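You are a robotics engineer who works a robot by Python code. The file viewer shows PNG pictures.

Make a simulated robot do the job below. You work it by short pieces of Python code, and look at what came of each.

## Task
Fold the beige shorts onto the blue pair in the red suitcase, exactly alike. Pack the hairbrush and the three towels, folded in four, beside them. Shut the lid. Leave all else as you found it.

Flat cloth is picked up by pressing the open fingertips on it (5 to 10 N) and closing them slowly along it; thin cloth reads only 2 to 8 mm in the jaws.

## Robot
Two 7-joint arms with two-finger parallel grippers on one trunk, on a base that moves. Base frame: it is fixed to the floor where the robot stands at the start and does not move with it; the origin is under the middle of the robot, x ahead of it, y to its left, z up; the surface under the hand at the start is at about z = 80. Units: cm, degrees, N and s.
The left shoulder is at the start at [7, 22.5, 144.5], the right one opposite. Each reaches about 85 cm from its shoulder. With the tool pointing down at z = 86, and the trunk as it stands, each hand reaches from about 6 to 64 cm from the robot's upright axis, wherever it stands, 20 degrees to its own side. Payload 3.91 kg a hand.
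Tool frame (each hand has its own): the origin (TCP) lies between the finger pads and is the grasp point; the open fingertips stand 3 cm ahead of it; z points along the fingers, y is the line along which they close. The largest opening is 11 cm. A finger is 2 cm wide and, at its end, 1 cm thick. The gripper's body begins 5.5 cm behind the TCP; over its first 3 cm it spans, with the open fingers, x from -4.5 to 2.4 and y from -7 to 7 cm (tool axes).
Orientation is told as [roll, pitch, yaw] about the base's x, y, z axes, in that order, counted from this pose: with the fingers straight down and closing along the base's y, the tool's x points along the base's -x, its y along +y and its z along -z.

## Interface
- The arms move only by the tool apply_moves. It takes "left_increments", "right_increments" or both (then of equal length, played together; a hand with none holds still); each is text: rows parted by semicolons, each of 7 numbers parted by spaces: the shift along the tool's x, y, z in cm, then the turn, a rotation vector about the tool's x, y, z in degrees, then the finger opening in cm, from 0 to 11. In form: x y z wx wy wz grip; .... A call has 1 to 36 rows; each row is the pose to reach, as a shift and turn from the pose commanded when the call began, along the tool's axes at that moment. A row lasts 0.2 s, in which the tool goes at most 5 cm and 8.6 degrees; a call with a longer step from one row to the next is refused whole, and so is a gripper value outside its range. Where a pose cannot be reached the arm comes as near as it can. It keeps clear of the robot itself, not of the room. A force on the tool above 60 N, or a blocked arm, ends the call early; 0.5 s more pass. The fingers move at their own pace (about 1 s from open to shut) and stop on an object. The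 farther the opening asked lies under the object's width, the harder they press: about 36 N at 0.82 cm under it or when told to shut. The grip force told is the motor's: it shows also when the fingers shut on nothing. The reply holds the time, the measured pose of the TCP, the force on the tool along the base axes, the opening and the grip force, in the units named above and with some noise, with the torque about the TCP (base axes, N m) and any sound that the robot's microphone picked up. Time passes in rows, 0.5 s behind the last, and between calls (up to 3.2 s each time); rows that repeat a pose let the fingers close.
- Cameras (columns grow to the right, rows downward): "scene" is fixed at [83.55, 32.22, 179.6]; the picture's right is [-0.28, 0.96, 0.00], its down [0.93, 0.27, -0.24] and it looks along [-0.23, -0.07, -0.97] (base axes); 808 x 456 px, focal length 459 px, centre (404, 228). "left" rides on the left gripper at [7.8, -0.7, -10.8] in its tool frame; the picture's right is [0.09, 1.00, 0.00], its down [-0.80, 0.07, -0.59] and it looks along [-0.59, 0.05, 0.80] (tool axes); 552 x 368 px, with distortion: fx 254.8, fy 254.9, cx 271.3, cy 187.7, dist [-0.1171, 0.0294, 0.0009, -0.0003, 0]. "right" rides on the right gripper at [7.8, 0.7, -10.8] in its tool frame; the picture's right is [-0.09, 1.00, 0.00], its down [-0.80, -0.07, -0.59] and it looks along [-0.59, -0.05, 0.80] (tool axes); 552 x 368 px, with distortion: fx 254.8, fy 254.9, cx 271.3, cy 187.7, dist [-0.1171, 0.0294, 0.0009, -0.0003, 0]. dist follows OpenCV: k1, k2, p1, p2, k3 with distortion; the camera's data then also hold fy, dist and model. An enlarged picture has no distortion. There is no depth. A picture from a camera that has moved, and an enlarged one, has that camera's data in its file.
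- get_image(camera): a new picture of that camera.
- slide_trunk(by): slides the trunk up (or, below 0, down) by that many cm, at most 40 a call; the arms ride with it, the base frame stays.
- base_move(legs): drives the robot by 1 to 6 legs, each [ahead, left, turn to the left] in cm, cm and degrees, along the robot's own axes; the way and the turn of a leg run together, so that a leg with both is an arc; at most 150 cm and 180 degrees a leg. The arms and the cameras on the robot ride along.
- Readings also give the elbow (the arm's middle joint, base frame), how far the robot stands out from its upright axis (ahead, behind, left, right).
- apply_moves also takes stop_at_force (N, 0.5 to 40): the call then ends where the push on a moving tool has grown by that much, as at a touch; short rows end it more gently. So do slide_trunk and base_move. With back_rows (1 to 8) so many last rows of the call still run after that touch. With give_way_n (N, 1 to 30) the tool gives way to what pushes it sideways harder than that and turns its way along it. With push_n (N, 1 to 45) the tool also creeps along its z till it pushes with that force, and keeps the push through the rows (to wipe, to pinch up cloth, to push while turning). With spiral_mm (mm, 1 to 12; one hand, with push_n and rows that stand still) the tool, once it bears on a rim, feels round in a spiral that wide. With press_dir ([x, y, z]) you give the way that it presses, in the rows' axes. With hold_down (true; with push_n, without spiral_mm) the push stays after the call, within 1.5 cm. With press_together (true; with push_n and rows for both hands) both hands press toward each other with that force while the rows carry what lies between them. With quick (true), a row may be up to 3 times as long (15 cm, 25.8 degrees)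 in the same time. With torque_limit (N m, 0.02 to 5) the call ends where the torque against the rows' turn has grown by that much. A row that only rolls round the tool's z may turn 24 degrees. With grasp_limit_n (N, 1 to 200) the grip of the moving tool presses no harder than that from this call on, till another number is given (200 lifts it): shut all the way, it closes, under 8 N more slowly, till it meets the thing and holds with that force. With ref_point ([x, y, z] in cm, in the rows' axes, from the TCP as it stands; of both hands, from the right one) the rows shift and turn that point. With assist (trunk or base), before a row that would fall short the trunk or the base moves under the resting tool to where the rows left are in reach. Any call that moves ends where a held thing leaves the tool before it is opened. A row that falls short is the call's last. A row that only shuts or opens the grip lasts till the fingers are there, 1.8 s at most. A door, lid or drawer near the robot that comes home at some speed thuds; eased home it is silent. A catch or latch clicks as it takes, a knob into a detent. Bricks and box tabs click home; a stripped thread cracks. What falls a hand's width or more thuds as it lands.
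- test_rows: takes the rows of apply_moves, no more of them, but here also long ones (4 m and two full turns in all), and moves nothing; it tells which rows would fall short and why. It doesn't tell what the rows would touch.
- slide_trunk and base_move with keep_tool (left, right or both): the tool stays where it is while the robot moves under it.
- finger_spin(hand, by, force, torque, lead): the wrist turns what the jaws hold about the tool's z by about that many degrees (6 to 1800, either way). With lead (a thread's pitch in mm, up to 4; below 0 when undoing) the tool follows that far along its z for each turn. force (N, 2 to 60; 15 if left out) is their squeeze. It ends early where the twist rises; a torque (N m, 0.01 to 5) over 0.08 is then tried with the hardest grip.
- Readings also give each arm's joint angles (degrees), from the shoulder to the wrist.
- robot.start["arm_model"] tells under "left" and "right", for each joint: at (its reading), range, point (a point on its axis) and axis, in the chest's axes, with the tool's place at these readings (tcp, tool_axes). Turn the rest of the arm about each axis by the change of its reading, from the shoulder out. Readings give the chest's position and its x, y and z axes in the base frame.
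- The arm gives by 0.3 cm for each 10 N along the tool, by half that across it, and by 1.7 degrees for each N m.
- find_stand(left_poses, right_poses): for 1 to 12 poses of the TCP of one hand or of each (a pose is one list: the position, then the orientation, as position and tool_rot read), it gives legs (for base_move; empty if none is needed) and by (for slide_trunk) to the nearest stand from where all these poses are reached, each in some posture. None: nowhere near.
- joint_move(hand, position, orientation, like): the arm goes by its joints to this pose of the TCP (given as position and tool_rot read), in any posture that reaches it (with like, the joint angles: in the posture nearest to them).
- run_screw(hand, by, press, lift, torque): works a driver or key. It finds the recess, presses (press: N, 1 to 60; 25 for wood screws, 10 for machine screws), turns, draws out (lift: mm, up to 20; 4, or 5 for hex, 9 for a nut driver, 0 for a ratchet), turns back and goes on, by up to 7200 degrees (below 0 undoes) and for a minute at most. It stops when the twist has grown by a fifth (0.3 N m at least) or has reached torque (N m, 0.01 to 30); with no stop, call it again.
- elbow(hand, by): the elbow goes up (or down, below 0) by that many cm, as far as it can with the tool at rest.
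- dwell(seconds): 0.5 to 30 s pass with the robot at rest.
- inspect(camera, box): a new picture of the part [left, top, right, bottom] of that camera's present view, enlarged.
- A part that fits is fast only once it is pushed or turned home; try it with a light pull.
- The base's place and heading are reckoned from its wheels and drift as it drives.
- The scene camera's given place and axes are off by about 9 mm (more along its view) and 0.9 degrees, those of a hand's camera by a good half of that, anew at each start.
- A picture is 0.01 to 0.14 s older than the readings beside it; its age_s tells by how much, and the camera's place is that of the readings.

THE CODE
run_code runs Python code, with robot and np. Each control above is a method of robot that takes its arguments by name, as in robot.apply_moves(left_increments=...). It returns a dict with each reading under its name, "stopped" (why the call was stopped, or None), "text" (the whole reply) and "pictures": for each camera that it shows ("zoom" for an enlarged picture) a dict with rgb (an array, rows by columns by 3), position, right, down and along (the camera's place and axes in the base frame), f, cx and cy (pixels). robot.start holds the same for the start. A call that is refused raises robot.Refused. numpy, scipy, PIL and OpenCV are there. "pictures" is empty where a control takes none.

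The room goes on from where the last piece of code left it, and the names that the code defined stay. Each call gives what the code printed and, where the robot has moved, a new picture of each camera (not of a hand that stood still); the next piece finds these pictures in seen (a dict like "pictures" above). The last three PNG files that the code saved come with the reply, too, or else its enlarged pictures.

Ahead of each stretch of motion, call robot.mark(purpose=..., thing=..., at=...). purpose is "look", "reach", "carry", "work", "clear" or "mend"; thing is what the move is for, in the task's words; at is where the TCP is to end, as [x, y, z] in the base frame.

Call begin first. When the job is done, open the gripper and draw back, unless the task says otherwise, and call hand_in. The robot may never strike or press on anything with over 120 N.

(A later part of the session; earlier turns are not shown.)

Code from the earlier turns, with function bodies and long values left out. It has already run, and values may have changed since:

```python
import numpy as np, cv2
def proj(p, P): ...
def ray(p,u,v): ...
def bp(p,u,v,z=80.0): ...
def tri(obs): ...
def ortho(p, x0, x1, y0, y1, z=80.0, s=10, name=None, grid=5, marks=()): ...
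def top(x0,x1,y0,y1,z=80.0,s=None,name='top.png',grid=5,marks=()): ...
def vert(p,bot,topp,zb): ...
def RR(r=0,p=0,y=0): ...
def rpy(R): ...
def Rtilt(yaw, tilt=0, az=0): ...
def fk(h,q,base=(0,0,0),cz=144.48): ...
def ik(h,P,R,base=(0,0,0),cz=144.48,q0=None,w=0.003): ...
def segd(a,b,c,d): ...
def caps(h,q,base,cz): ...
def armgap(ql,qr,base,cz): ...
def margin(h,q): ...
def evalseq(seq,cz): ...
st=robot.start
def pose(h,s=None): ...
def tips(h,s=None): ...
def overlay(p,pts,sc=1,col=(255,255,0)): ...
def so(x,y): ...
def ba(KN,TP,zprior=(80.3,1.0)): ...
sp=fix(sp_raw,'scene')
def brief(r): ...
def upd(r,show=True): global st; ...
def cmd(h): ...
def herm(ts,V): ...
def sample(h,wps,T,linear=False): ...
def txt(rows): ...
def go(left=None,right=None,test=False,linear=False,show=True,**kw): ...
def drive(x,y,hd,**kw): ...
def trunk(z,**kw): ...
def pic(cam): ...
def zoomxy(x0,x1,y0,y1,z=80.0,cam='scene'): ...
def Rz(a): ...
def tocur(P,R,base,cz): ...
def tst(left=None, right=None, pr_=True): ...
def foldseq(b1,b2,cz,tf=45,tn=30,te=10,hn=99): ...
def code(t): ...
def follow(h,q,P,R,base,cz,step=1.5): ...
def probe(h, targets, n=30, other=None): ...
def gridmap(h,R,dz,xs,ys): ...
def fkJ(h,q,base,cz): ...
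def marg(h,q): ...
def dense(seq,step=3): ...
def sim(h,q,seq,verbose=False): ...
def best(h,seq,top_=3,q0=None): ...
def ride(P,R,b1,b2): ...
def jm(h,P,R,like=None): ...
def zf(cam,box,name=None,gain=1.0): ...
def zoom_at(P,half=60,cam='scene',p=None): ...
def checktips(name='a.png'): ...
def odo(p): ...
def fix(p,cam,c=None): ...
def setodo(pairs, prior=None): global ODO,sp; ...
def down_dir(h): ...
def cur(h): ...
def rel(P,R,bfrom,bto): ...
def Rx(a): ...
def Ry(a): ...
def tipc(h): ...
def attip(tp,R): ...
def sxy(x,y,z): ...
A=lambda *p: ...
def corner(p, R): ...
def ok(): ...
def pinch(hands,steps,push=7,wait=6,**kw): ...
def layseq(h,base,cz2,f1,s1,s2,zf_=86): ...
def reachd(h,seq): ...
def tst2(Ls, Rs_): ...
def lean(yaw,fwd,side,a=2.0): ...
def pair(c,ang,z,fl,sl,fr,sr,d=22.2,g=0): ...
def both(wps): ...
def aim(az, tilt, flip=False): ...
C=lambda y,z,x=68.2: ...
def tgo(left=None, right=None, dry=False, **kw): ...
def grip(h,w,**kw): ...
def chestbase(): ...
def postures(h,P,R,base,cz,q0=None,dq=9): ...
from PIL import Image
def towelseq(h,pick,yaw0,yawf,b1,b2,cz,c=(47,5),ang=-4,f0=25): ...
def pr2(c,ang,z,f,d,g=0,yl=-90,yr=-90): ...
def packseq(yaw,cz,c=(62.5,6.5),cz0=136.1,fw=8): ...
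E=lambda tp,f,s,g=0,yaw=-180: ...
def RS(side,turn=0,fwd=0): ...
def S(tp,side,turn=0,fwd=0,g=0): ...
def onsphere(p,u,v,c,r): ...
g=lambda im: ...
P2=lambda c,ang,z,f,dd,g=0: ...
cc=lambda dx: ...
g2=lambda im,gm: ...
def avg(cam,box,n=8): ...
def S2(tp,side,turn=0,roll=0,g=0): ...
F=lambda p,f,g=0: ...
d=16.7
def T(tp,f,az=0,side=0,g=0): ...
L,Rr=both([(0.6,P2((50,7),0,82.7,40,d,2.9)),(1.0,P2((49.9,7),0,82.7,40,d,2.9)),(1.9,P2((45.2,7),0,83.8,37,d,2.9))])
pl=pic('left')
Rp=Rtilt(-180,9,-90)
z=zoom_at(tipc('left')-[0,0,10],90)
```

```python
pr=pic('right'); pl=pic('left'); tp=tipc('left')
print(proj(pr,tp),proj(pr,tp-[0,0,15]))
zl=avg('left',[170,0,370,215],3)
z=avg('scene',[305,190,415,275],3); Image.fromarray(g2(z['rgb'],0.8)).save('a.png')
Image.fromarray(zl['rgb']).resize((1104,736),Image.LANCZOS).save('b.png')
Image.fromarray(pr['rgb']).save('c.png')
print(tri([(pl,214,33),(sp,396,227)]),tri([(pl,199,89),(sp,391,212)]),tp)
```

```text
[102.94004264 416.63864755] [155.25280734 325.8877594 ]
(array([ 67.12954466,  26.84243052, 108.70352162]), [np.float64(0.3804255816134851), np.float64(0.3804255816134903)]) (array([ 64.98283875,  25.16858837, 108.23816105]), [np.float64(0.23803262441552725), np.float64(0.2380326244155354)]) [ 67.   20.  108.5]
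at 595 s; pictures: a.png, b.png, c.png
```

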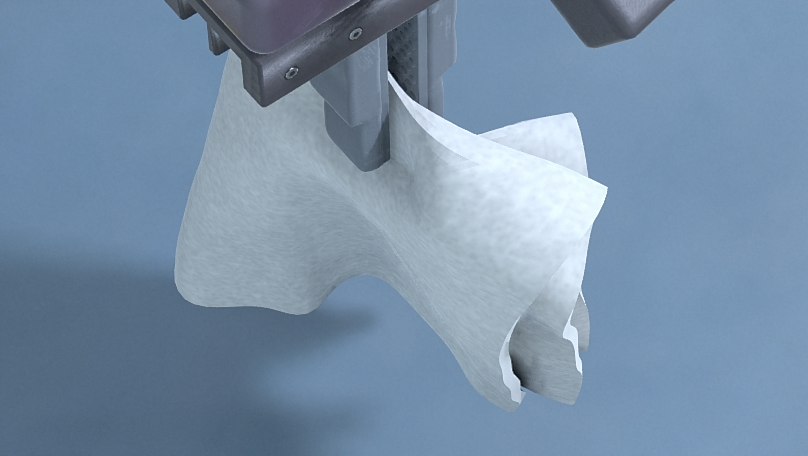

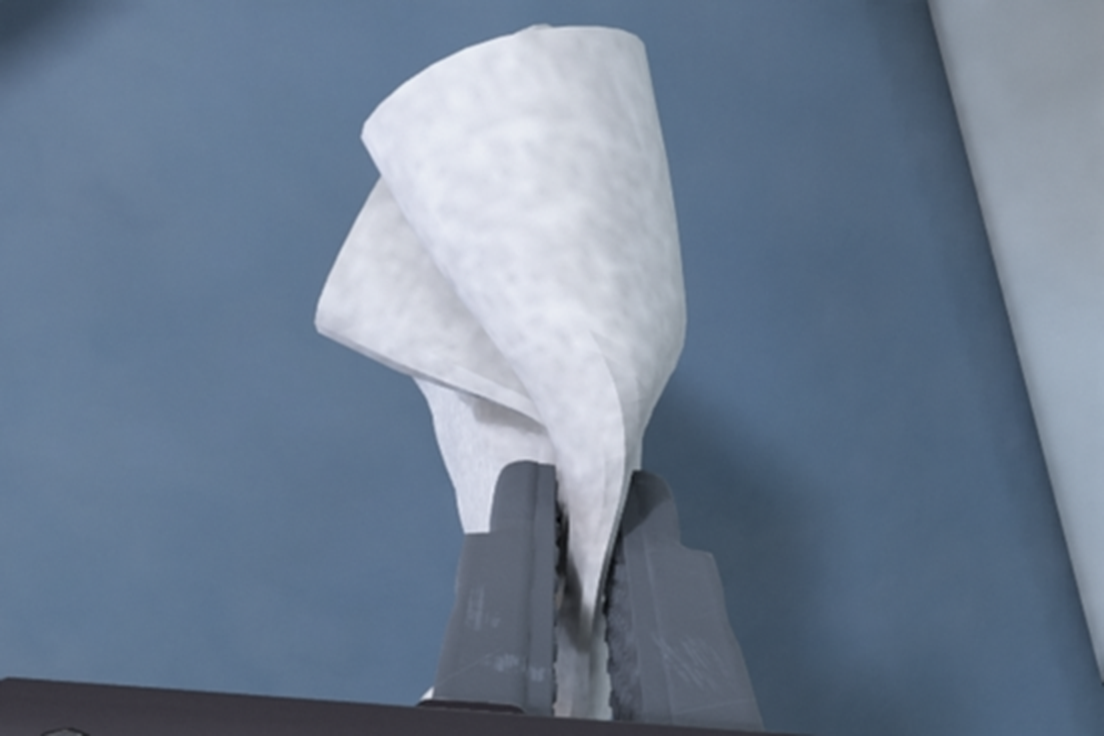

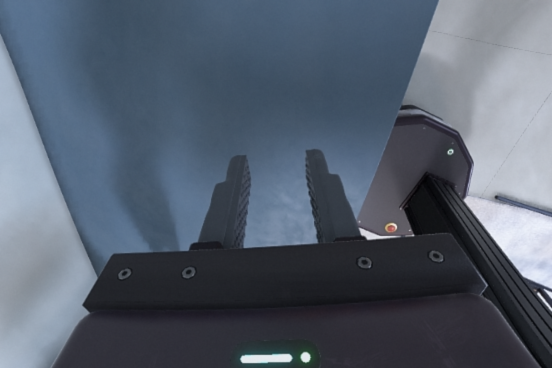

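```python
robot.mark(purpose='carry',thing='grey towel',at=[61.6,87,120])
for mid in (T([64.5,55,113.5],42,35),T([65,55,113],48,35),T([66,52,113],50,30)):
    W=[(1.9,)+mid,(3.8,)+T([64,88.5,119],60,20)]
    tgo(W,dry=True)
```

```text
5.0 s every row is in reach
5.2 s every row is in reach
4.8 s every row is in reach
at 595 s; pictures: scene
```

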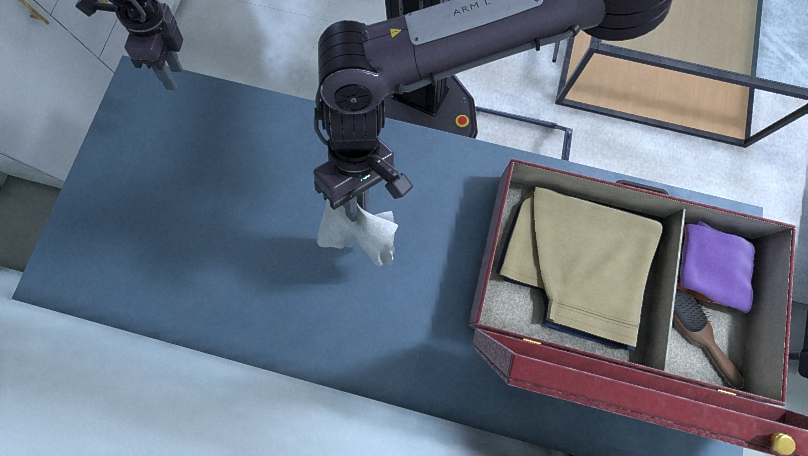

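```python
tgo([(2.1,)+T([64.5,55,113.5],42,35),(4.4,)+T([63.5,90.5,120],60,14)]); ok()
trunk(123); ok()
print(tipc('left'))
z=zf('scene',[660,230,808,400],'a.png')
```

```text
t=600.8 stopped=None base=[9.12, 11.62, -9.2] chest z=134.9
  L p=[60.62, 89.88, 121.84] rot=[60.1, 0.7, -75.2] F=[0.0, -3.8, -4.9] grip=0.83 (36 N) q=[120, 97, -114, 38, -39, 25, -24] elb=[23.1, 62.5, 133.0]
  R p=[49.11, -24.05, 102.76] rot=[-11.1, 4.7, 104.6] F=[0.6, 0.1, -2.6] grip=3.46 (0 N) q=[102, 60, -115, 116, -68, -12, 30] elb=[24.5, -39.1, 137.2]
  >> left joints allow a turn about the tool's z of: [270.0, -220.0] | stops so far: 4
t=603.4 stopped=None base=[9.12, 11.62, -9.2] chest z=123.0
  L p=[60.65, 89.77, 110.05] rot=[59.9, 0.9, -75.3] F=[-1.0, -2.2, -3.5] grip=0.83 (36 N) q=[120, 98, -112, 40, -40, 23, -25] elb=[22.8, 62.6, 121.0]
  R p=[49.12, -24.01, 90.88] rot=[-11.1, 4.7, 104.6] F=[2.8, -0.6, -1.7] grip=3.46 (0 N) q=[103, 60, -116, 116, -68, -12, 29] elb=[24.3, -39.1, 125.4]
  >> stops so far: 4
[ 63.15450236  90.45147577 108.5456534 ]
at 604 s; pictures: scene, right, left, a.png
```

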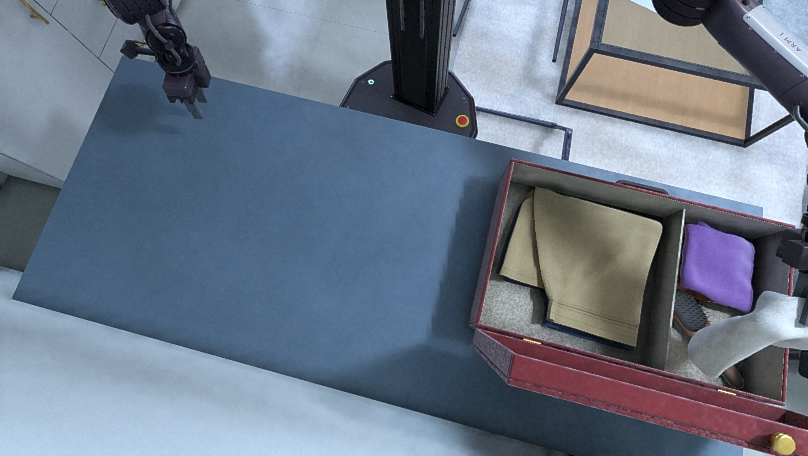

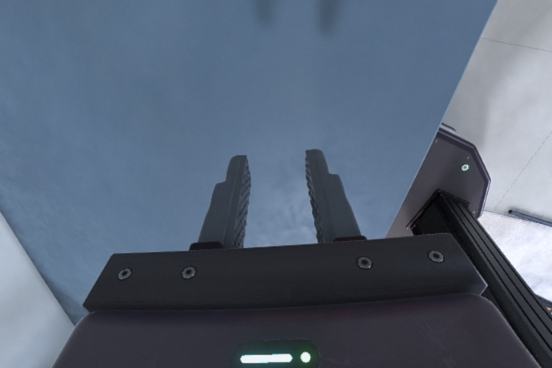

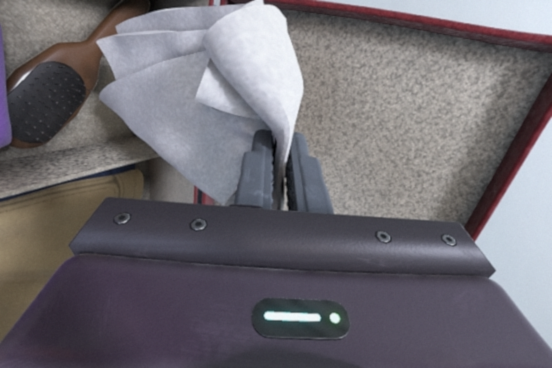

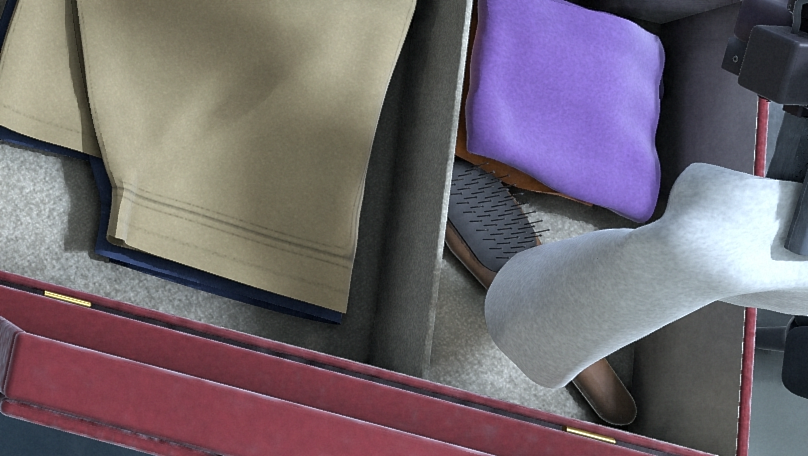

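```python
pl=pic('left'); tp=tipc('left')
print(tri([(pl,99,95),(z,487,310)]))
for u,v in ((97,41),(114,22),(99,95),(128,63)): print(onsphere(pl,u,v,tp,20).round(1))
print(bp(z,555,387,89).round(1),bp(z,487,310,89).round(1))
robot.mark(purpose='carry',thing='grey towel',at=[59.5,89.5,109])
W=[(1.4,)+T([61.3,90.3,107],36,8,17)]
tgo(W); ok()
z=zf('scene',[660,230,808,400],'a.png')
```

```text
(array([67.17728255, 89.31690914, 81.68720377]), [np.float64(0.6657110835002015), np.float64(0.6657110835002162)])
[62.6 94.8 89. ]
[63.8 96.7 89.6]
[63.  90.  88.6]
[65.7 93.3 88.9]
[72.6 91.  89. ] [68.8 85.6 89. ]
t=609.0 stopped=None base=[9.12, 11.62, -9.2] chest z=123.0
  L p=[59.68, 89.28, 109.23] rot=[36.9, 17.2, -82.3] F=[0.5, -3.0, -3.9] grip=0.83 (36 N) q=[108, 85, -95, 27, -61, 4, -48] elb=[28.4, 61.4, 123.9]
  R p=[49.13, -24.02, 90.83] rot=[-11.1, 4.7, 104.6] F=[2.2, -0.8, -2.3] grip=3.46 (0 N) q=[103, 60, -116, 116, -68, -12, 29] elb=[24.3, -39.1, 125.4]
  >> left joints allow a turn about the tool's z of: [130.0, -210.0] | stops so far: 4
at 610 s; pictures: scene, left, a.png
```

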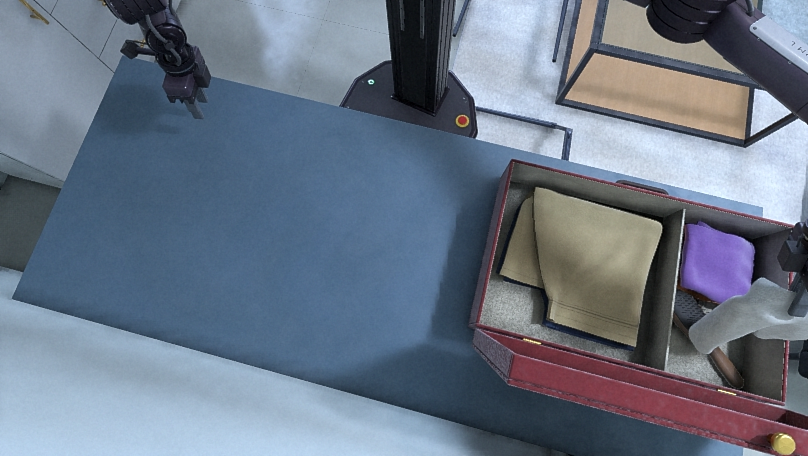

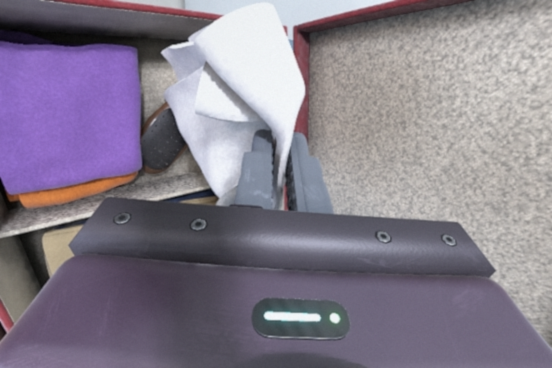

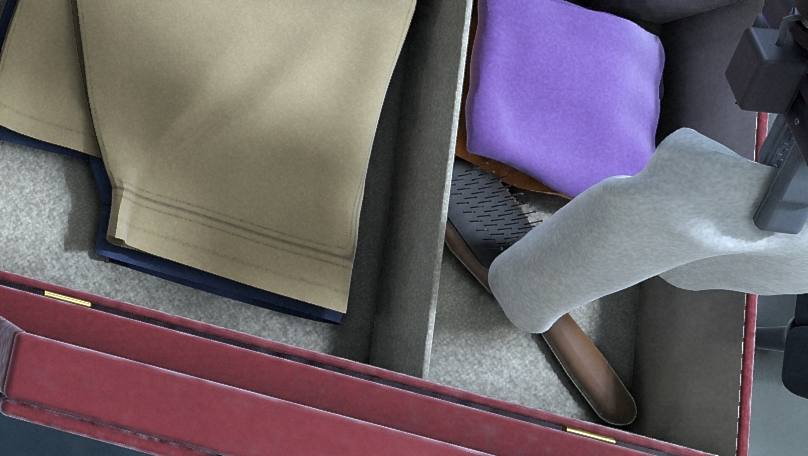

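```python
pl=pic('left'); tp=tipc('left'); print(tp,pl['position'])
zl=avg('left',[120,0,340,220],3); Image.fromarray(g2(zl['rgb'],1.2)).resize((1104,744),Image.LANCZOS).save('b.png')
z=avg('scene',[680,265,808,365],3); Image.fromarray(g2(z['rgb'],0.8)).save('a.png')
for u,v in ((162,52),(190,37),(165,97),(176,82),(215,195),(197,110)): print((u,v),onsphere(pl,u,v,tp,20).round(1),onsphere(pl,u,v,tp,7.5).round(1))
for zz in (86.5,88,92): print(zz,bp(sp,689,334,zz).round(1),bp(sp,705,354,zz).round(1),bp(sp,755,333,zz).round(1),bp(sp,775,342,zz).round(1))
```

```text
[ 61.3  90.3 107. ] [ 51.76647928  92.80309278 119.19489364]
code131:3: RuntimeWarning: invalid value encountered in sqrt
  d=ray(p,u,v); o=p['position']-c; b=o@d; t=-b+np.sqrt(b*b-o@o+r*r); return p['position']+t*d
(162, 52) [59.3 98.3 88.8] [nan nan nan]
(190, 37) [ 62.2 100.   89.5] [nan nan nan]
(165, 97) [59.7 93.6 87.3] [ 55.9  93.2 102.8]
(176, 82) [61.  95.3 87.6] [ 56.6  94.1 102.6]
(215, 195) [64.5 81.3 89.5] [ 59.5  85.8 101.2]
(197, 110) [63.6 92.1 87.2] [ 58.8  92.4 100.3]
86.5 [66.1 86.8 86.5] [69.  90.5 86.5] [62.1 99.4 86.5] [ 62.7 103.4  86.5]
88 [66.4 86.  88. ] [69.3 89.5 88. ] [62.4 98.3 88. ] [ 63.  102.3  88. ]
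92 [67.1 83.7 92. ] [69.9 87.1 92. ] [63.3 95.5 92. ] [63.9 99.2 92. ]
at 610 s; pictures: b.png, a.png
```

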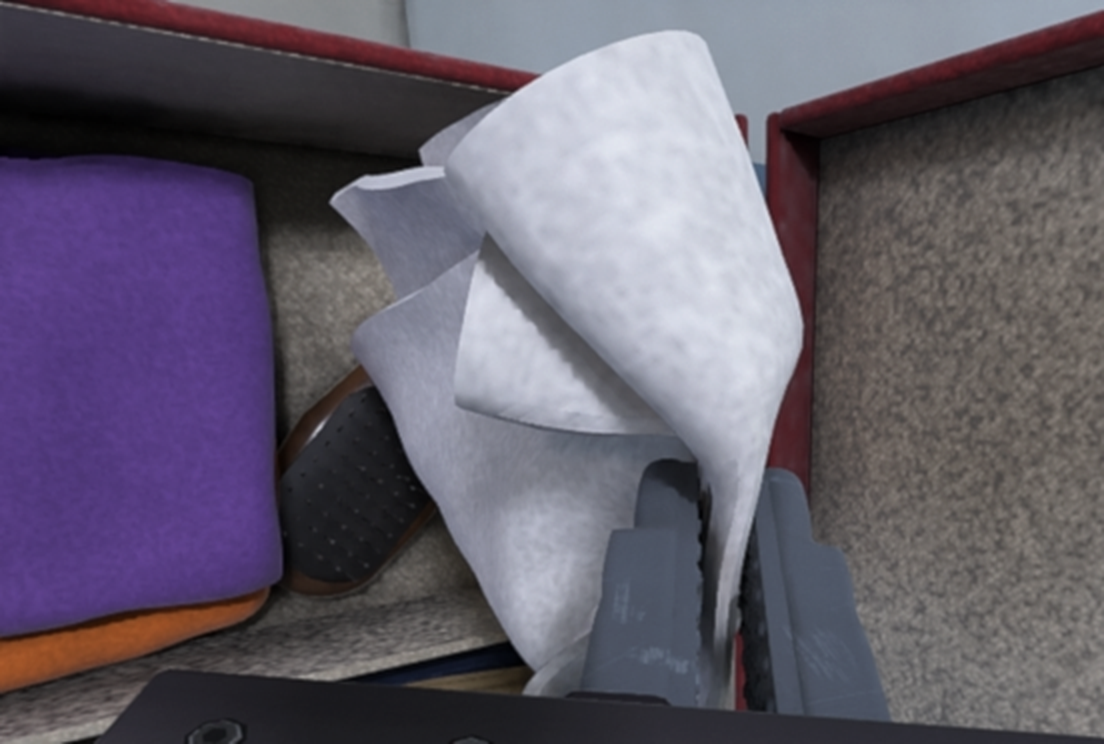

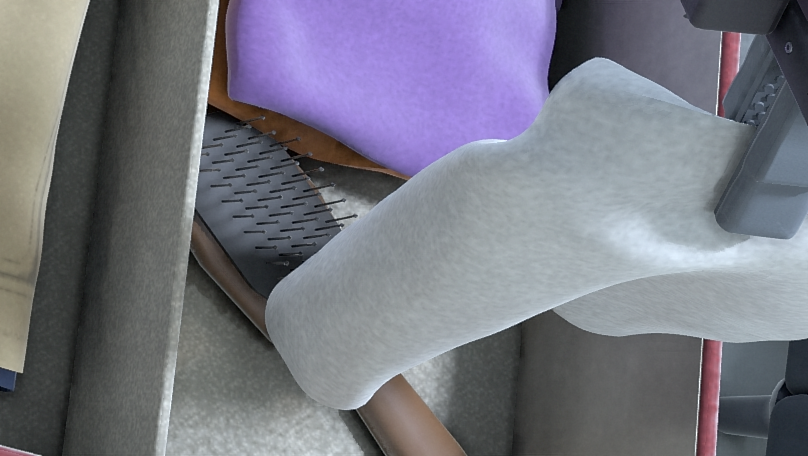

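```python
B=bp(sp,558,103,0.5); print(B,[ (zz,bp(sp,594,45,zz).round(0).tolist()) for zz in (30,40,45,50,60)])
cb=chestbase(); cz=st['chest position'][2]; qL=np.array(st['left_joint angles'])
for cz2 in (123,119):
  seq=[cur('left')[:2]+(cb,cz)]+[e[:2]+(cb,cz) for e in (T([50,90.3,110.5],36,14,22),T([33,90.5,110.5],28,14,24),T([33,90.5,104],22,6,16))]+[e[:2]+(cb,cz2) for e in (T([33.5,90.5,100],22,6,16),T([36,90.5,96],20,3,10),T([42,90.5,94.2],18,2,10),T([51,90.5,93.3],18,2,16),T([61.5,90.3,91.5],24,2,27),T([61.5,90,88.5],26,2,28))]
  print(cz2); print(sim('left',qL,seq,True)[0])
  tst2(seq[1:],None)
```

```text
[-29.76901878  67.53850996   0.5       ] [(30, [-38.0, 69.0, 30.0]), (40, [-30.0, 67.0, 40.0]), (45, [-26.0, 66.0, 45.0]), (50, [-22.0, 65.0, 50.0]), (60, [-14.0, 62.0, 60.0])]
123
     [ 59.7  89.4 109.3] [113.  80. -94.  17. -64.   1. -54.] 7 j4 elb [ 30.  57. 126.]
     [ 48.5  89.  112.8] [123. 107. -81.  57. -74. -26. -49.] 10 j5 elb [ 17.  59. 120.]
     [ 31.9  89.1 112.9] [105. 125. -64.  68. -84. -22. -50.] 0 j5 elb [  7.  57. 120.]
     [ 32.   89.6 106.7] [101. 120. -71.  53. -84. -13. -60.] 0 j5 elb [ 10.  58. 121.]
     [ 32.5  89.6 102.7] [107. 121. -80.  55. -79. -12. -60.] 5 j5 elb [ 10.  58. 119.]
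     [35.  90.  98.8] [107. 110. -88.  37. -79.  -5. -66.] 5 j5 elb [ 15.  59. 121.]
     [41.1 90.  97. ] [ 112.   98. -104.   26.  -74.    2.  -63.] 10 j5 elb [ 22.  59. 122.]
     [50.1 89.7 96. ] [ 108.   88. -124.   30.  -58.   15.  -43.] 20 j4 elb [ 26.  58. 123.]
     [60.3 89.  93.9] [  93.   78. -128.   32.  -35.   15.  -21.] 19 j3 elb [ 31.  57. 122.]
     [60.2 88.7 90.9] [  86.   79. -128.   36.  -26.   14.  -15.] 19 j3 elb [ 30.  57. 121.]
(0.0, 'j5', '8/31')
every row is in reach
119
     [ 59.7  89.4 109.3] [113.  80. -94.  17. -64.   1. -54.] 7 j4 elb [ 30.  57. 126.]
     [ 48.5  89.  112.8] [123. 107. -81.  57. -74. -26. -49.] 10 j5 elb [ 17.  59. 120.]
     [ 31.9  89.1 112.9] [105. 125. -64.  68. -84. -22. -50.] 0 j5 elb [  7.  57. 120.]
     [ 32.   89.6 106.7] [101. 120. -71.  53. -84. -13. -60.] 0 j5 elb [ 10.  58. 121.]
     [ 32.5  89.6 102.7] [101. 119. -71.  53. -84. -13. -59.] 0 j5 elb [ 10.  58. 117.]
     [35.  90.  98.8] [ 99. 109. -75.  35. -83.  -8. -66.] 1 j5 elb [ 16.  59. 118.]
     [41.1 90.  97. ] [ 99.  96. -80.  23. -79.  -5. -66.] 5 j5 elb [ 22.  59. 119.]
     [50.1 89.7 96. ] [ 96.  87. -92.  23. -69.   2. -55.] 13 j4 elb [ 27.  58. 119.]
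     [60.3 89.  93.9] [ 85.  80. -96.  30. -48.   4. -40.] 20 j4 elb [ 30.  57. 118.]
     [60.2 88.7 90.9] [ 77.  83. -97.  36. -40.   6. -33.] 26 j4 elb [ 29.  57. 118.]
(0.0, 'j5', '8/31')
every row is in reach
at 610 s; pictures: scene
```

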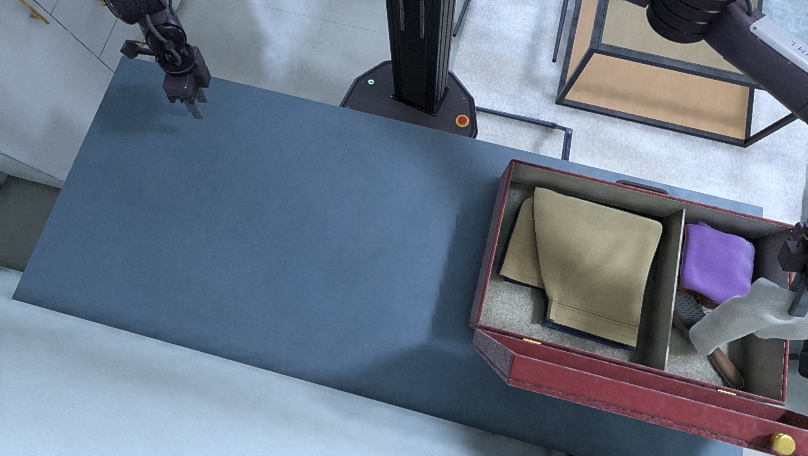

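```python
print(tips('left'))
p=robot.get_image(camera='scene'); p2=robot.get_image(camera='left')
from PIL import Image
Image.fromarray(p['pictures']['scene']['rgb']).save('s.png')
Image.fromarray(p2['pictures']['left']['rgb']).save('l.png')
```

```text
[[ 61.15921153  89.30625473 106.40449669]
 [ 60.90322332  91.19958434 106.99591279]
 [ 60.08696013  91.26838582 106.42234434]
 [ 60.34294834  89.3750562  105.83092824]
 [ 61.83670997  89.24914951 106.8805585 ]
 [ 61.58072176  91.14247912 107.4719746 ]
 [ 62.39698495  91.07367765 108.04554305]
 [ 62.65297316  89.18034803 107.45412695]]
at 610 s; pictures: s.png, l.png
```

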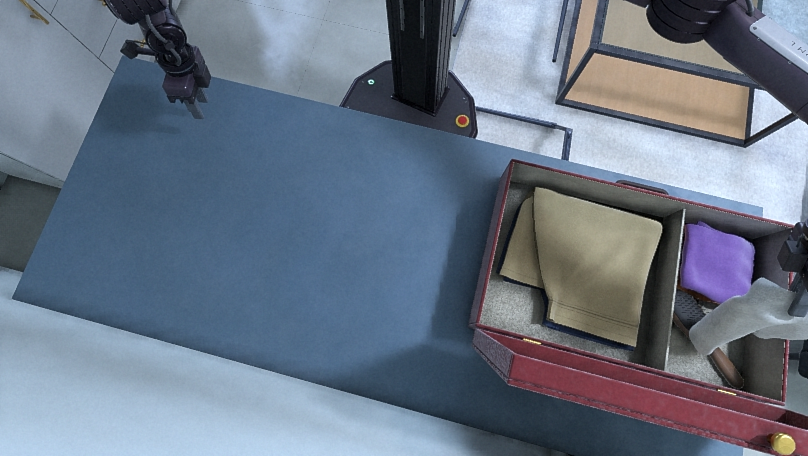

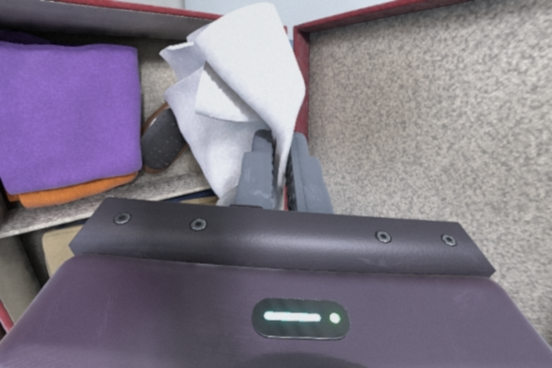

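```python
W=[(1.2,)+T([50,90.3,111],36,14,22),(2.6,)+T([33,90.5,111],28,14,24),(3.6,)+T([33,90.5,104],22,6,16),(4.6,)+T([36,90.5,96],20,3,10)]
tgo(W,dry=True)
print(st['text'])
z=zf('scene',[640,170,808,420],'z.png')
```

```text
4.6 s every row is in reach
time: 609.0
left_position: [59.68, 89.28, 109.23]
left_tool_rot: [36.9, 17.2, -82.3]
left_ft_force: [0.5, -3.0, -3.9]
left_torque: [0.24, 0.03, 0.5]
left_grip_width: 0.83
left_grip_force: 35.9
left_joint angles: [108.0, 85.2, -94.9, 27.4, -60.9, 4.0, -47.8]
left_elbow: [28.4, 61.4, 123.9]
right_position: [49.13, -24.02, 90.83]
right_tool_rot: [-11.1, 4.7, 104.6]
right_ft_force: [2.2, -0.8, -2.3]
right_torque: [0.0, 0.27, -0.03]
right_grip_width: 3.46
right_grip_force: 0.1
right_joint angles: [102.6, 60.3, -116.0, 116.2, -67.7, -11.7, 29.3]
right_elbow: [24.3, -39.1, 125.4]
left joints allow a turn about the tool's z of: [130.0, -210.0]
trunk travel left (down, up): [-72.2, 21.8]
robot x, y, heading: [9.12, 11.62, -9.2]
stands out: [50.0, 26.0, 89.0, 59.0]
chest position: [8.76, 8.18, 123.01]
chest axes: [[0.9874, -0.1583, -0.003], [0.1584, 0.987, 0.028], [-0.0015, -0.0281, 0.9996]]
stops so far: 4
at 610 s; pictures: scene, z.png
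```

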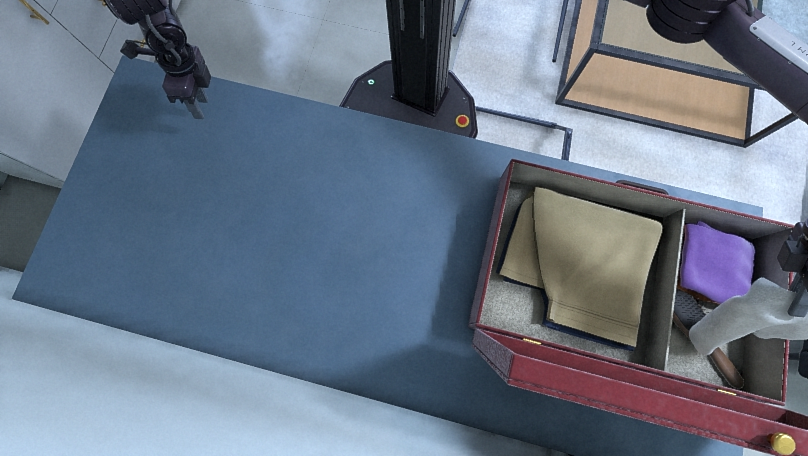

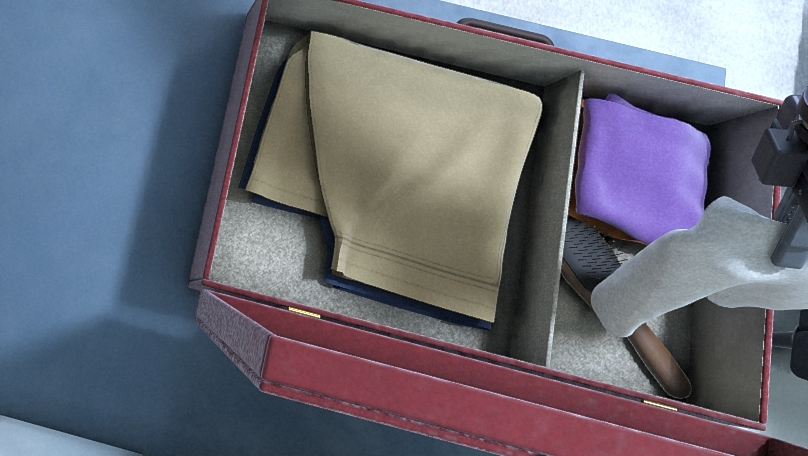

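```python
robot.mark(purpose='carry',thing='grey towel',at=[round(float(v),1) for v in T([61.5,90,88.5],26,2,28)[0]])
W=[(1.2,)+T([50,90.3,111],36,14,22),(2.6,)+T([33,90.5,111],28,14,24),(3.6,)+T([33,90.5,104],22,6,16),(4.6,)+T([36,90.5,96.5],20,3,10),(5.6,)+T([42,90.5,94.4],18,2,10)]
tgo(W); ok()
z=zf('scene',[640,150,808,330],'z.png')
```

```text
t=616.7 stopped=None base=[9.12, 11.62, -9.2] chest z=123.0
  L p=[41.09, 90.04, 97.19] rot=[18.0, 10.8, -87.9] F=[-1.5, -1.5, -1.1] grip=0.83 (35 N) q=[76, 102, -95, 41, -59, 22, -43] elb=[20.1, 62.8, 123.6]
  R p=[49.12, -24.02, 90.82] rot=[-11.1, 4.7, 104.6] F=[0.9, -0.9, -0.7] grip=3.46 (0 N) q=[102, 60, -116, 116, -68, -12, 29] elb=[24.4, -39.1, 125.4]
  >> left joints allow a turn about the tool's z of: [240.0, -230.0] | stops so far: 4
at 617 s; pictures: scene, left, z.png
```

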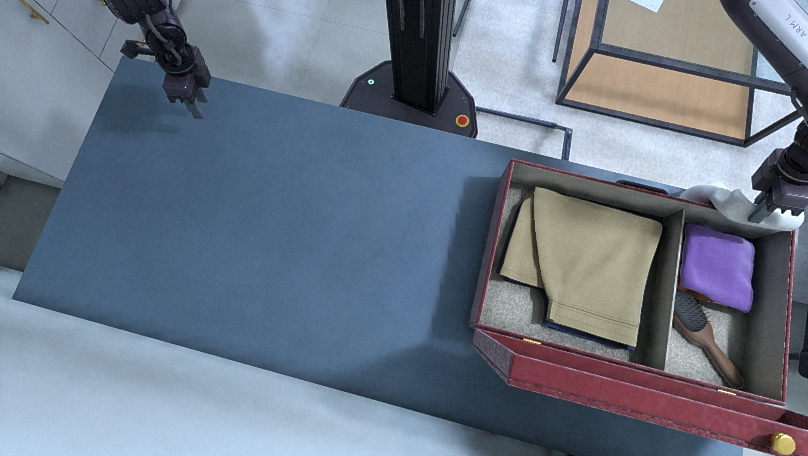

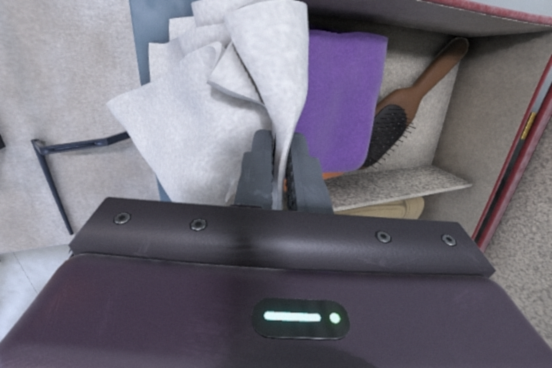

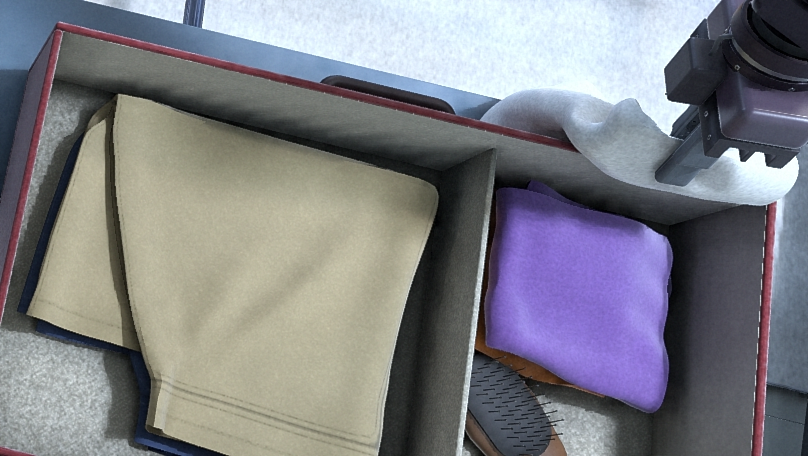

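```python
z=avg('left',[70,0,400,220],4); Image.fromarray(z['rgb']).save('l.png')
z=avg('scene',[665,160,808,250],6); Image.fromarray(z['rgb']).save('z.png')
```

```text
at 617 s; pictures: l.png, z.png
```

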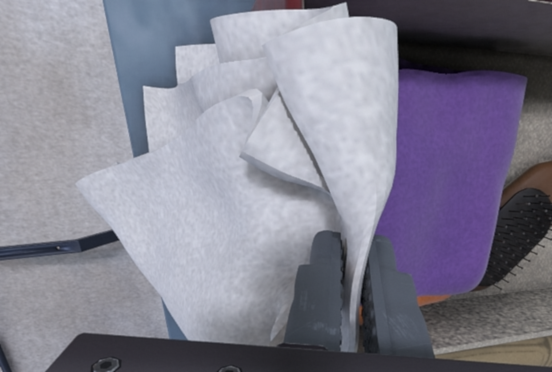

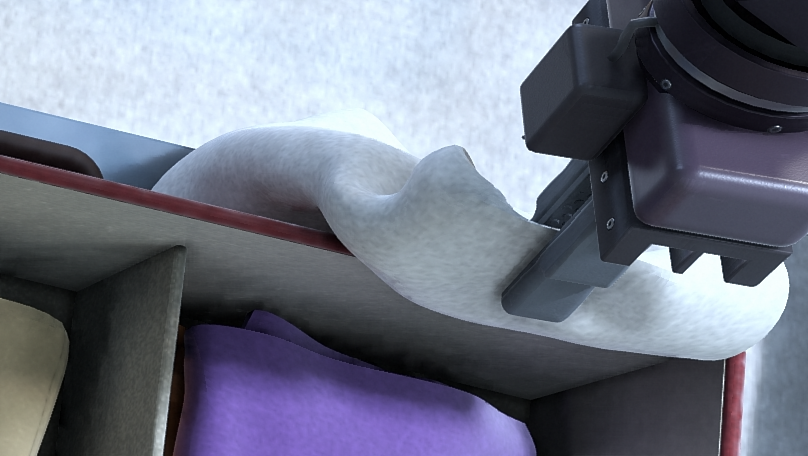

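```python
W=[(2.2,)+T([51,90.5,93.3],18,2,16)]
tgo(W); ok()
z=avg('left',[70,0,400,220],4); Image.fromarray(z['rgb']).save('l.png')
z=avg('scene',[660,165,808,290],6); Image.fromarray(z['rgb']).save('z.png')
```

```text
t=619.6 stopped=None base=[9.12, 11.62, -9.2] chest z=123.0
  L p=[50.1, 89.67, 95.9] rot=[18.3, 16.5, -87.9] F=[0.1, -2.2, -2.0] grip=0.83 (37 N) q=[71, 90, -90, 35, -54, 16, -38] elb=[26.0, 62.1, 122.1]
  R p=[49.12, -24.02, 90.83] rot=[-11.1, 4.7, 104.6] F=[0.7, -0.5, -0.4] grip=3.46 (0 N) q=[103, 60, -116, 116, -68, -12, 29] elb=[24.3, -39.1, 125.4]
  >> left joints allow a turn about the tool's z of: [140.0, -220.0] | stops so far: 4
at 620 s; pictures: scene, left, l.png, z.png
```

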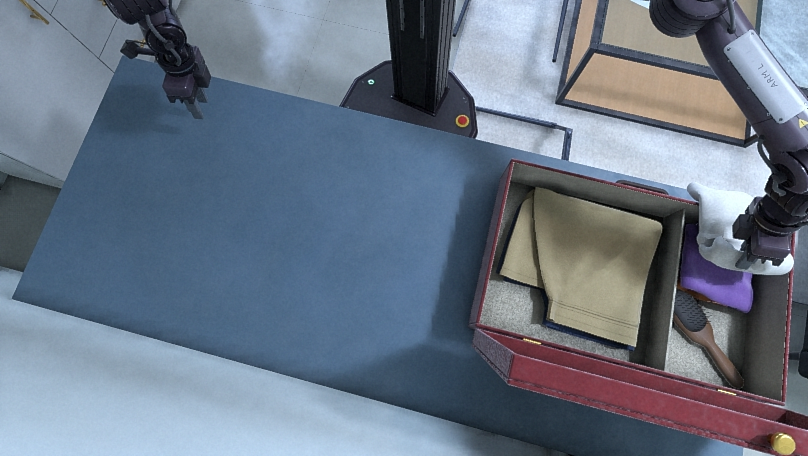

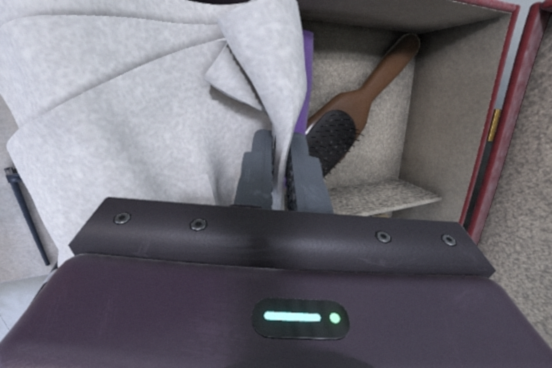

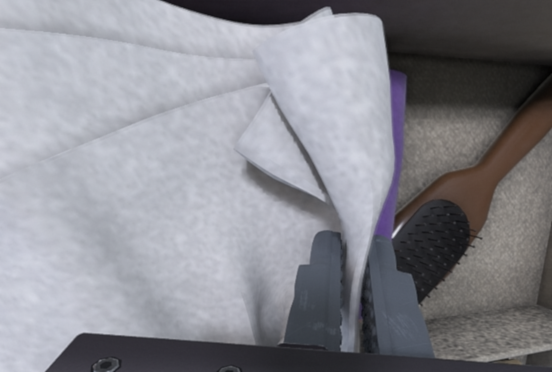

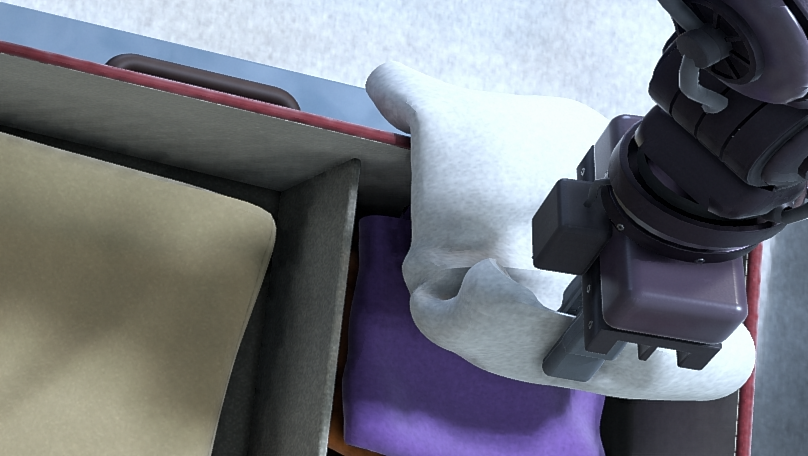

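```python
p=top(30,66,74,106,z=92,name='top.png',grid=2)
l=pic('left')
ortho(l,30,66,74,106,92,25,'l.png',2,())
```

```text
at 620 s; pictures: top.png, l.png
```

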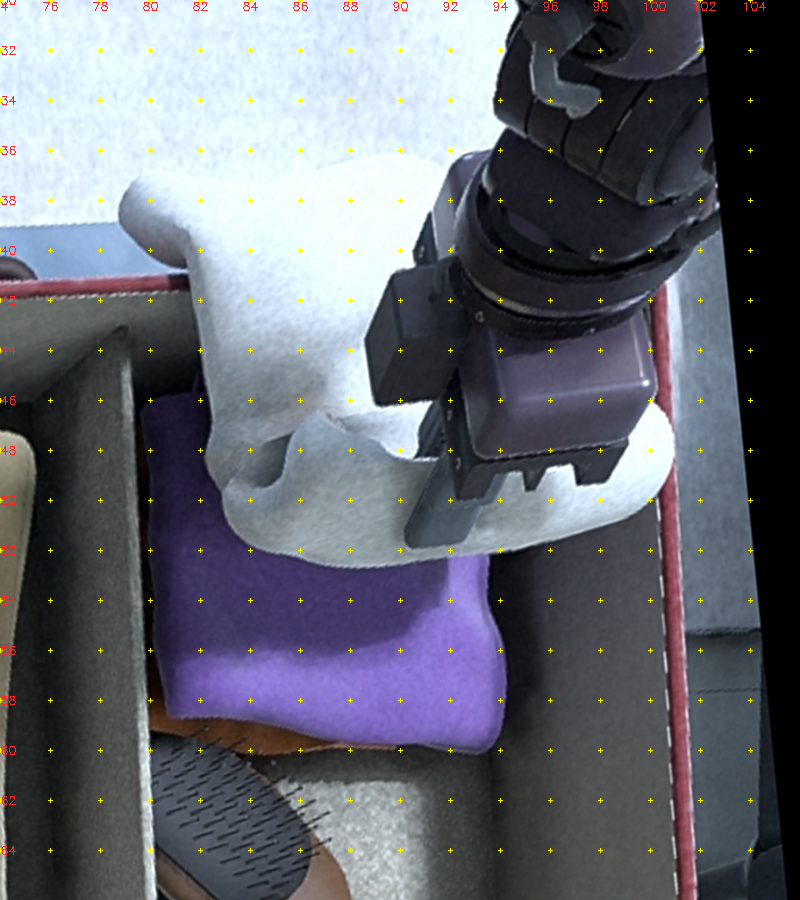

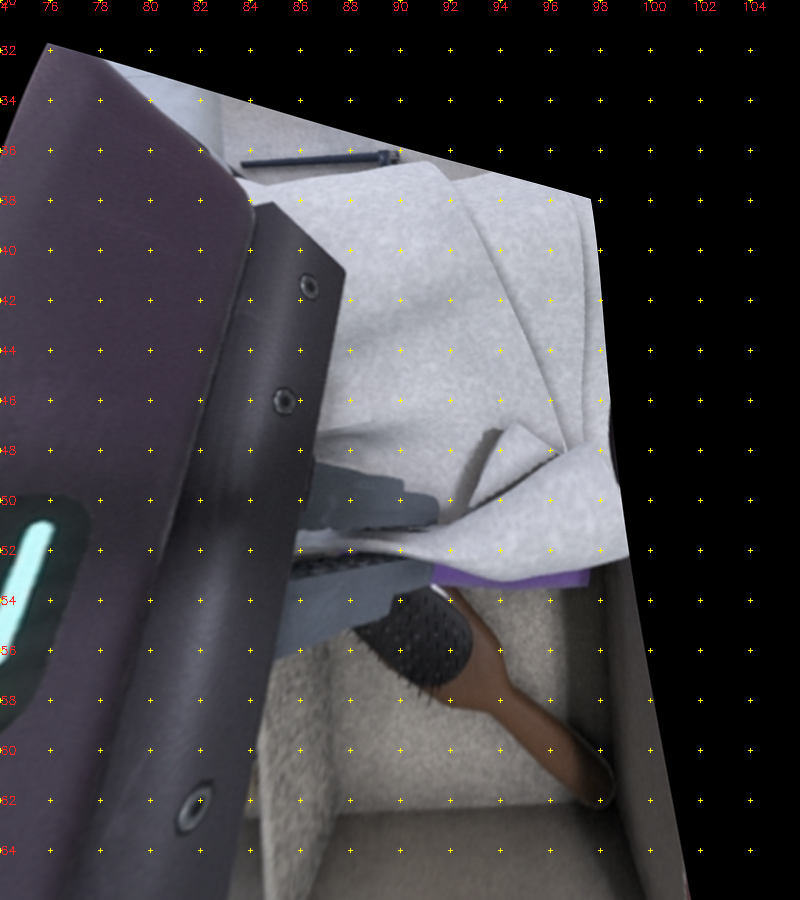

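```python
for az in (-3,0,2):
  for sd in (27,30):
    W=[(1.2,)+T([56,92.0,93],21,az,sd-4),(2.6,)+T([61.3,91.3,91.5],25,az,sd),(3.6,)+T([61.5,90.8,88.7],27,az,sd+1)]
    seq=[cur('left')[:2]+(chestbase(),123.0)]+[(w[1],w[2],chestbase(),123.0) for w in W]
    w,Q=sim('left',np.array(st['left_joint angles']),seq)
    print(az,sd,w,Q[-1].round(0)); tgo(W,dry=True)
```

```text
-3 27 (3.6, 'j4', '4/6') [ 55.  76. -74.  22. -36.  13. -45.]
3.6 s every row is in reach
-3 30 (16.9, 'j4', '0/6') [ 59.  81. -89.  33. -28.  11. -33.]
3.6 s every row is in reach
0 27 (7.7, 'j4', '4/6') [ 57.  77. -80.  25. -35.  12. -38.]
3.6 s every row is in reach
0 30 (16.9, 'j4', '0/6') [ 60.  80. -89.  34. -30.   8. -31.]
3.6 s every row is in reach
2 27 (9.1, 'j4', '4/6') [ 59.  77. -82.  27. -35.  10. -35.]
3.6 s every row is in reach
2 30 (16.9, 'j4', '0/6') [ 61.  80. -89.  34. -30.   7. -30.]
3.6 s every row is in reach
at 620 s; pictures: scene
```

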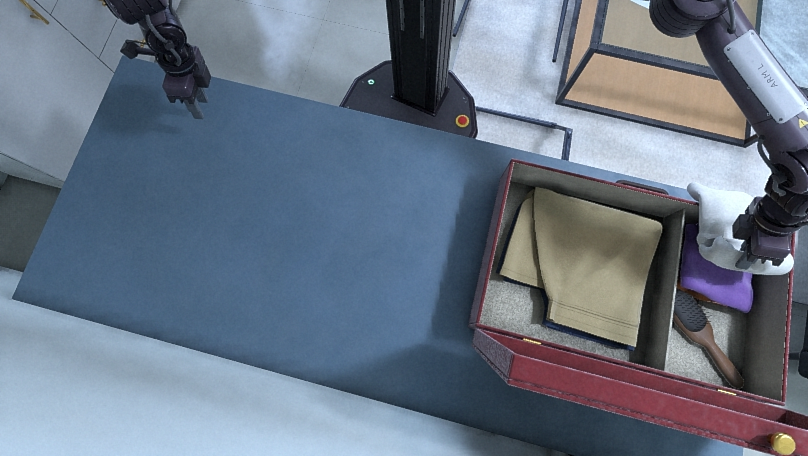

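```python
W=[(1.2,)+T([56,92.0,93],21,-2,26),(2.8,)+T([61.3,91.3,91.5],25,-1,30)]
tgo(W); ok()
z=avg('left',[40,0,400,240],4); Image.fromarray(z['rgb']).save('l.png')
p=top(34,72,74,106,z=87,name='top.png',grid=2)
```

```text
t=624.2 stopped=None base=[9.12, 11.62, -9.2] chest z=123.0
  L p=[60.16, 89.76, 93.74] rot=[25.0, 29.7, -91.8] F=[0.3, -2.2, -2.8] grip=0.83 (36 N) q=[65, 80, -92, 33, -34, 11, -33] elb=[30.2, 60.6, 119.7]
  R p=[49.13, -24.02, 90.82] rot=[-11.1, 4.7, 104.6] F=[1.3, -0.3, -0.3] grip=3.46 (0 N) q=[103, 60, -116, 116, -68, -12, 29] elb=[24.3, -39.1, 125.4]
  >> left joints allow a turn about the tool's z of: [140.0, -200.0] | stops so far: 4
at 624 s; pictures: scene, left, l.png, top.png
```

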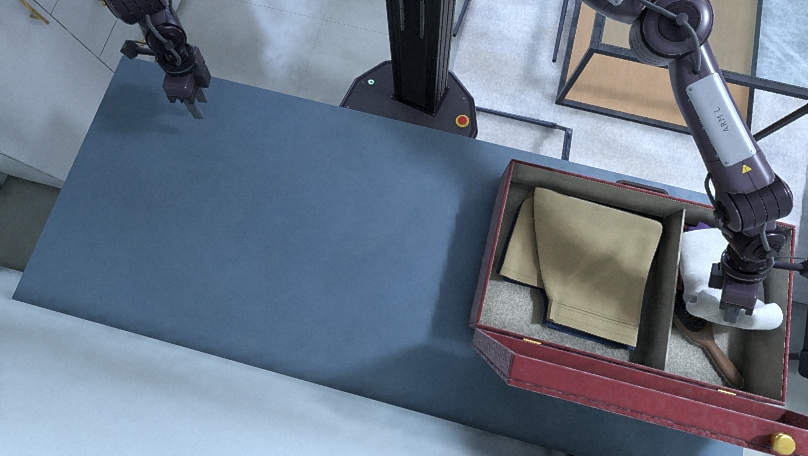

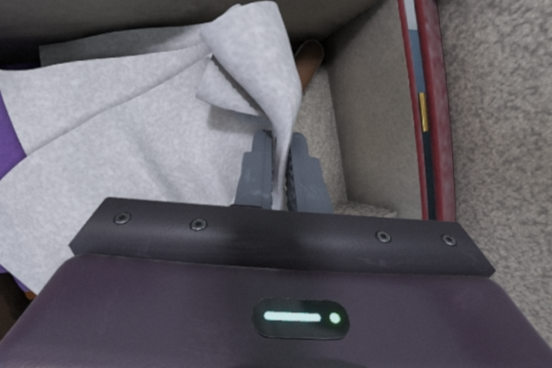

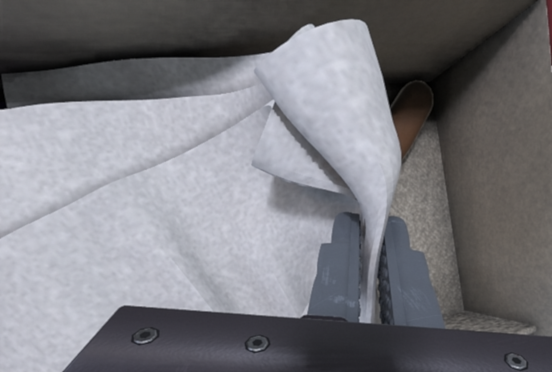

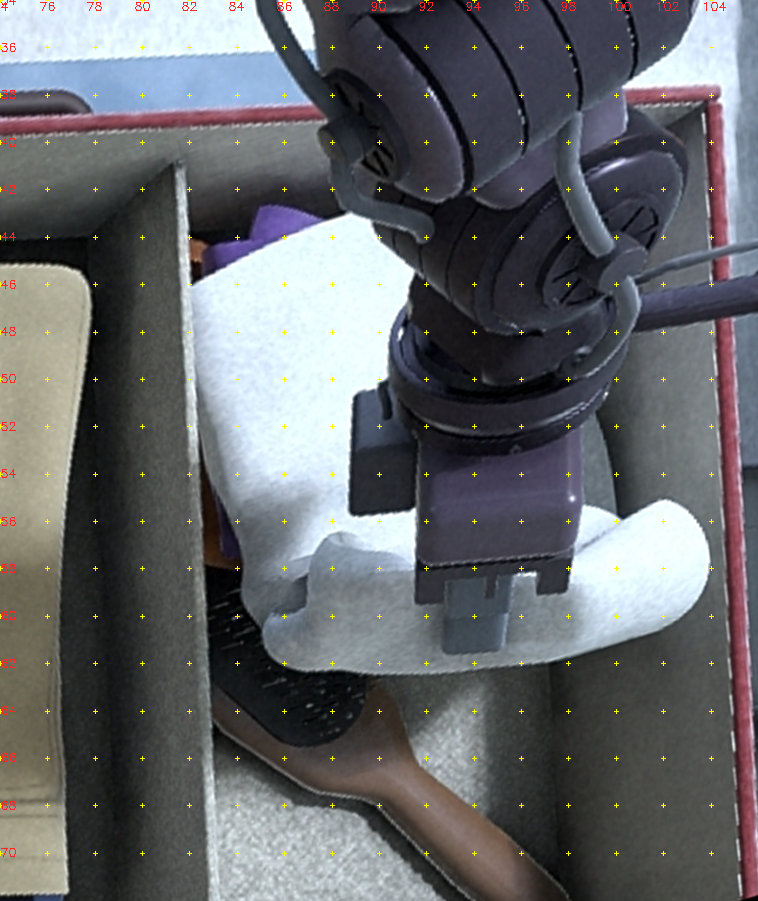

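```python
l=pic('left')
ls=[pic('left') for i in range(5)]; l['rgb']=np.mean([q['rgb'] for q in ls],0).astype(np.uint8)
ortho(l,38,72,76,106,86.2,28,'l2.png',2,())
Image.fromarray(cv2.resize(l['rgb'],None,fx=2,fy=2,interpolation=cv2.INTER_CUBIC)).save('l.png')
print(l['position'])
```

```text
[ 54.65669975  91.54639924 105.59379679]
at 624 s; pictures: l2.png, l.png
```

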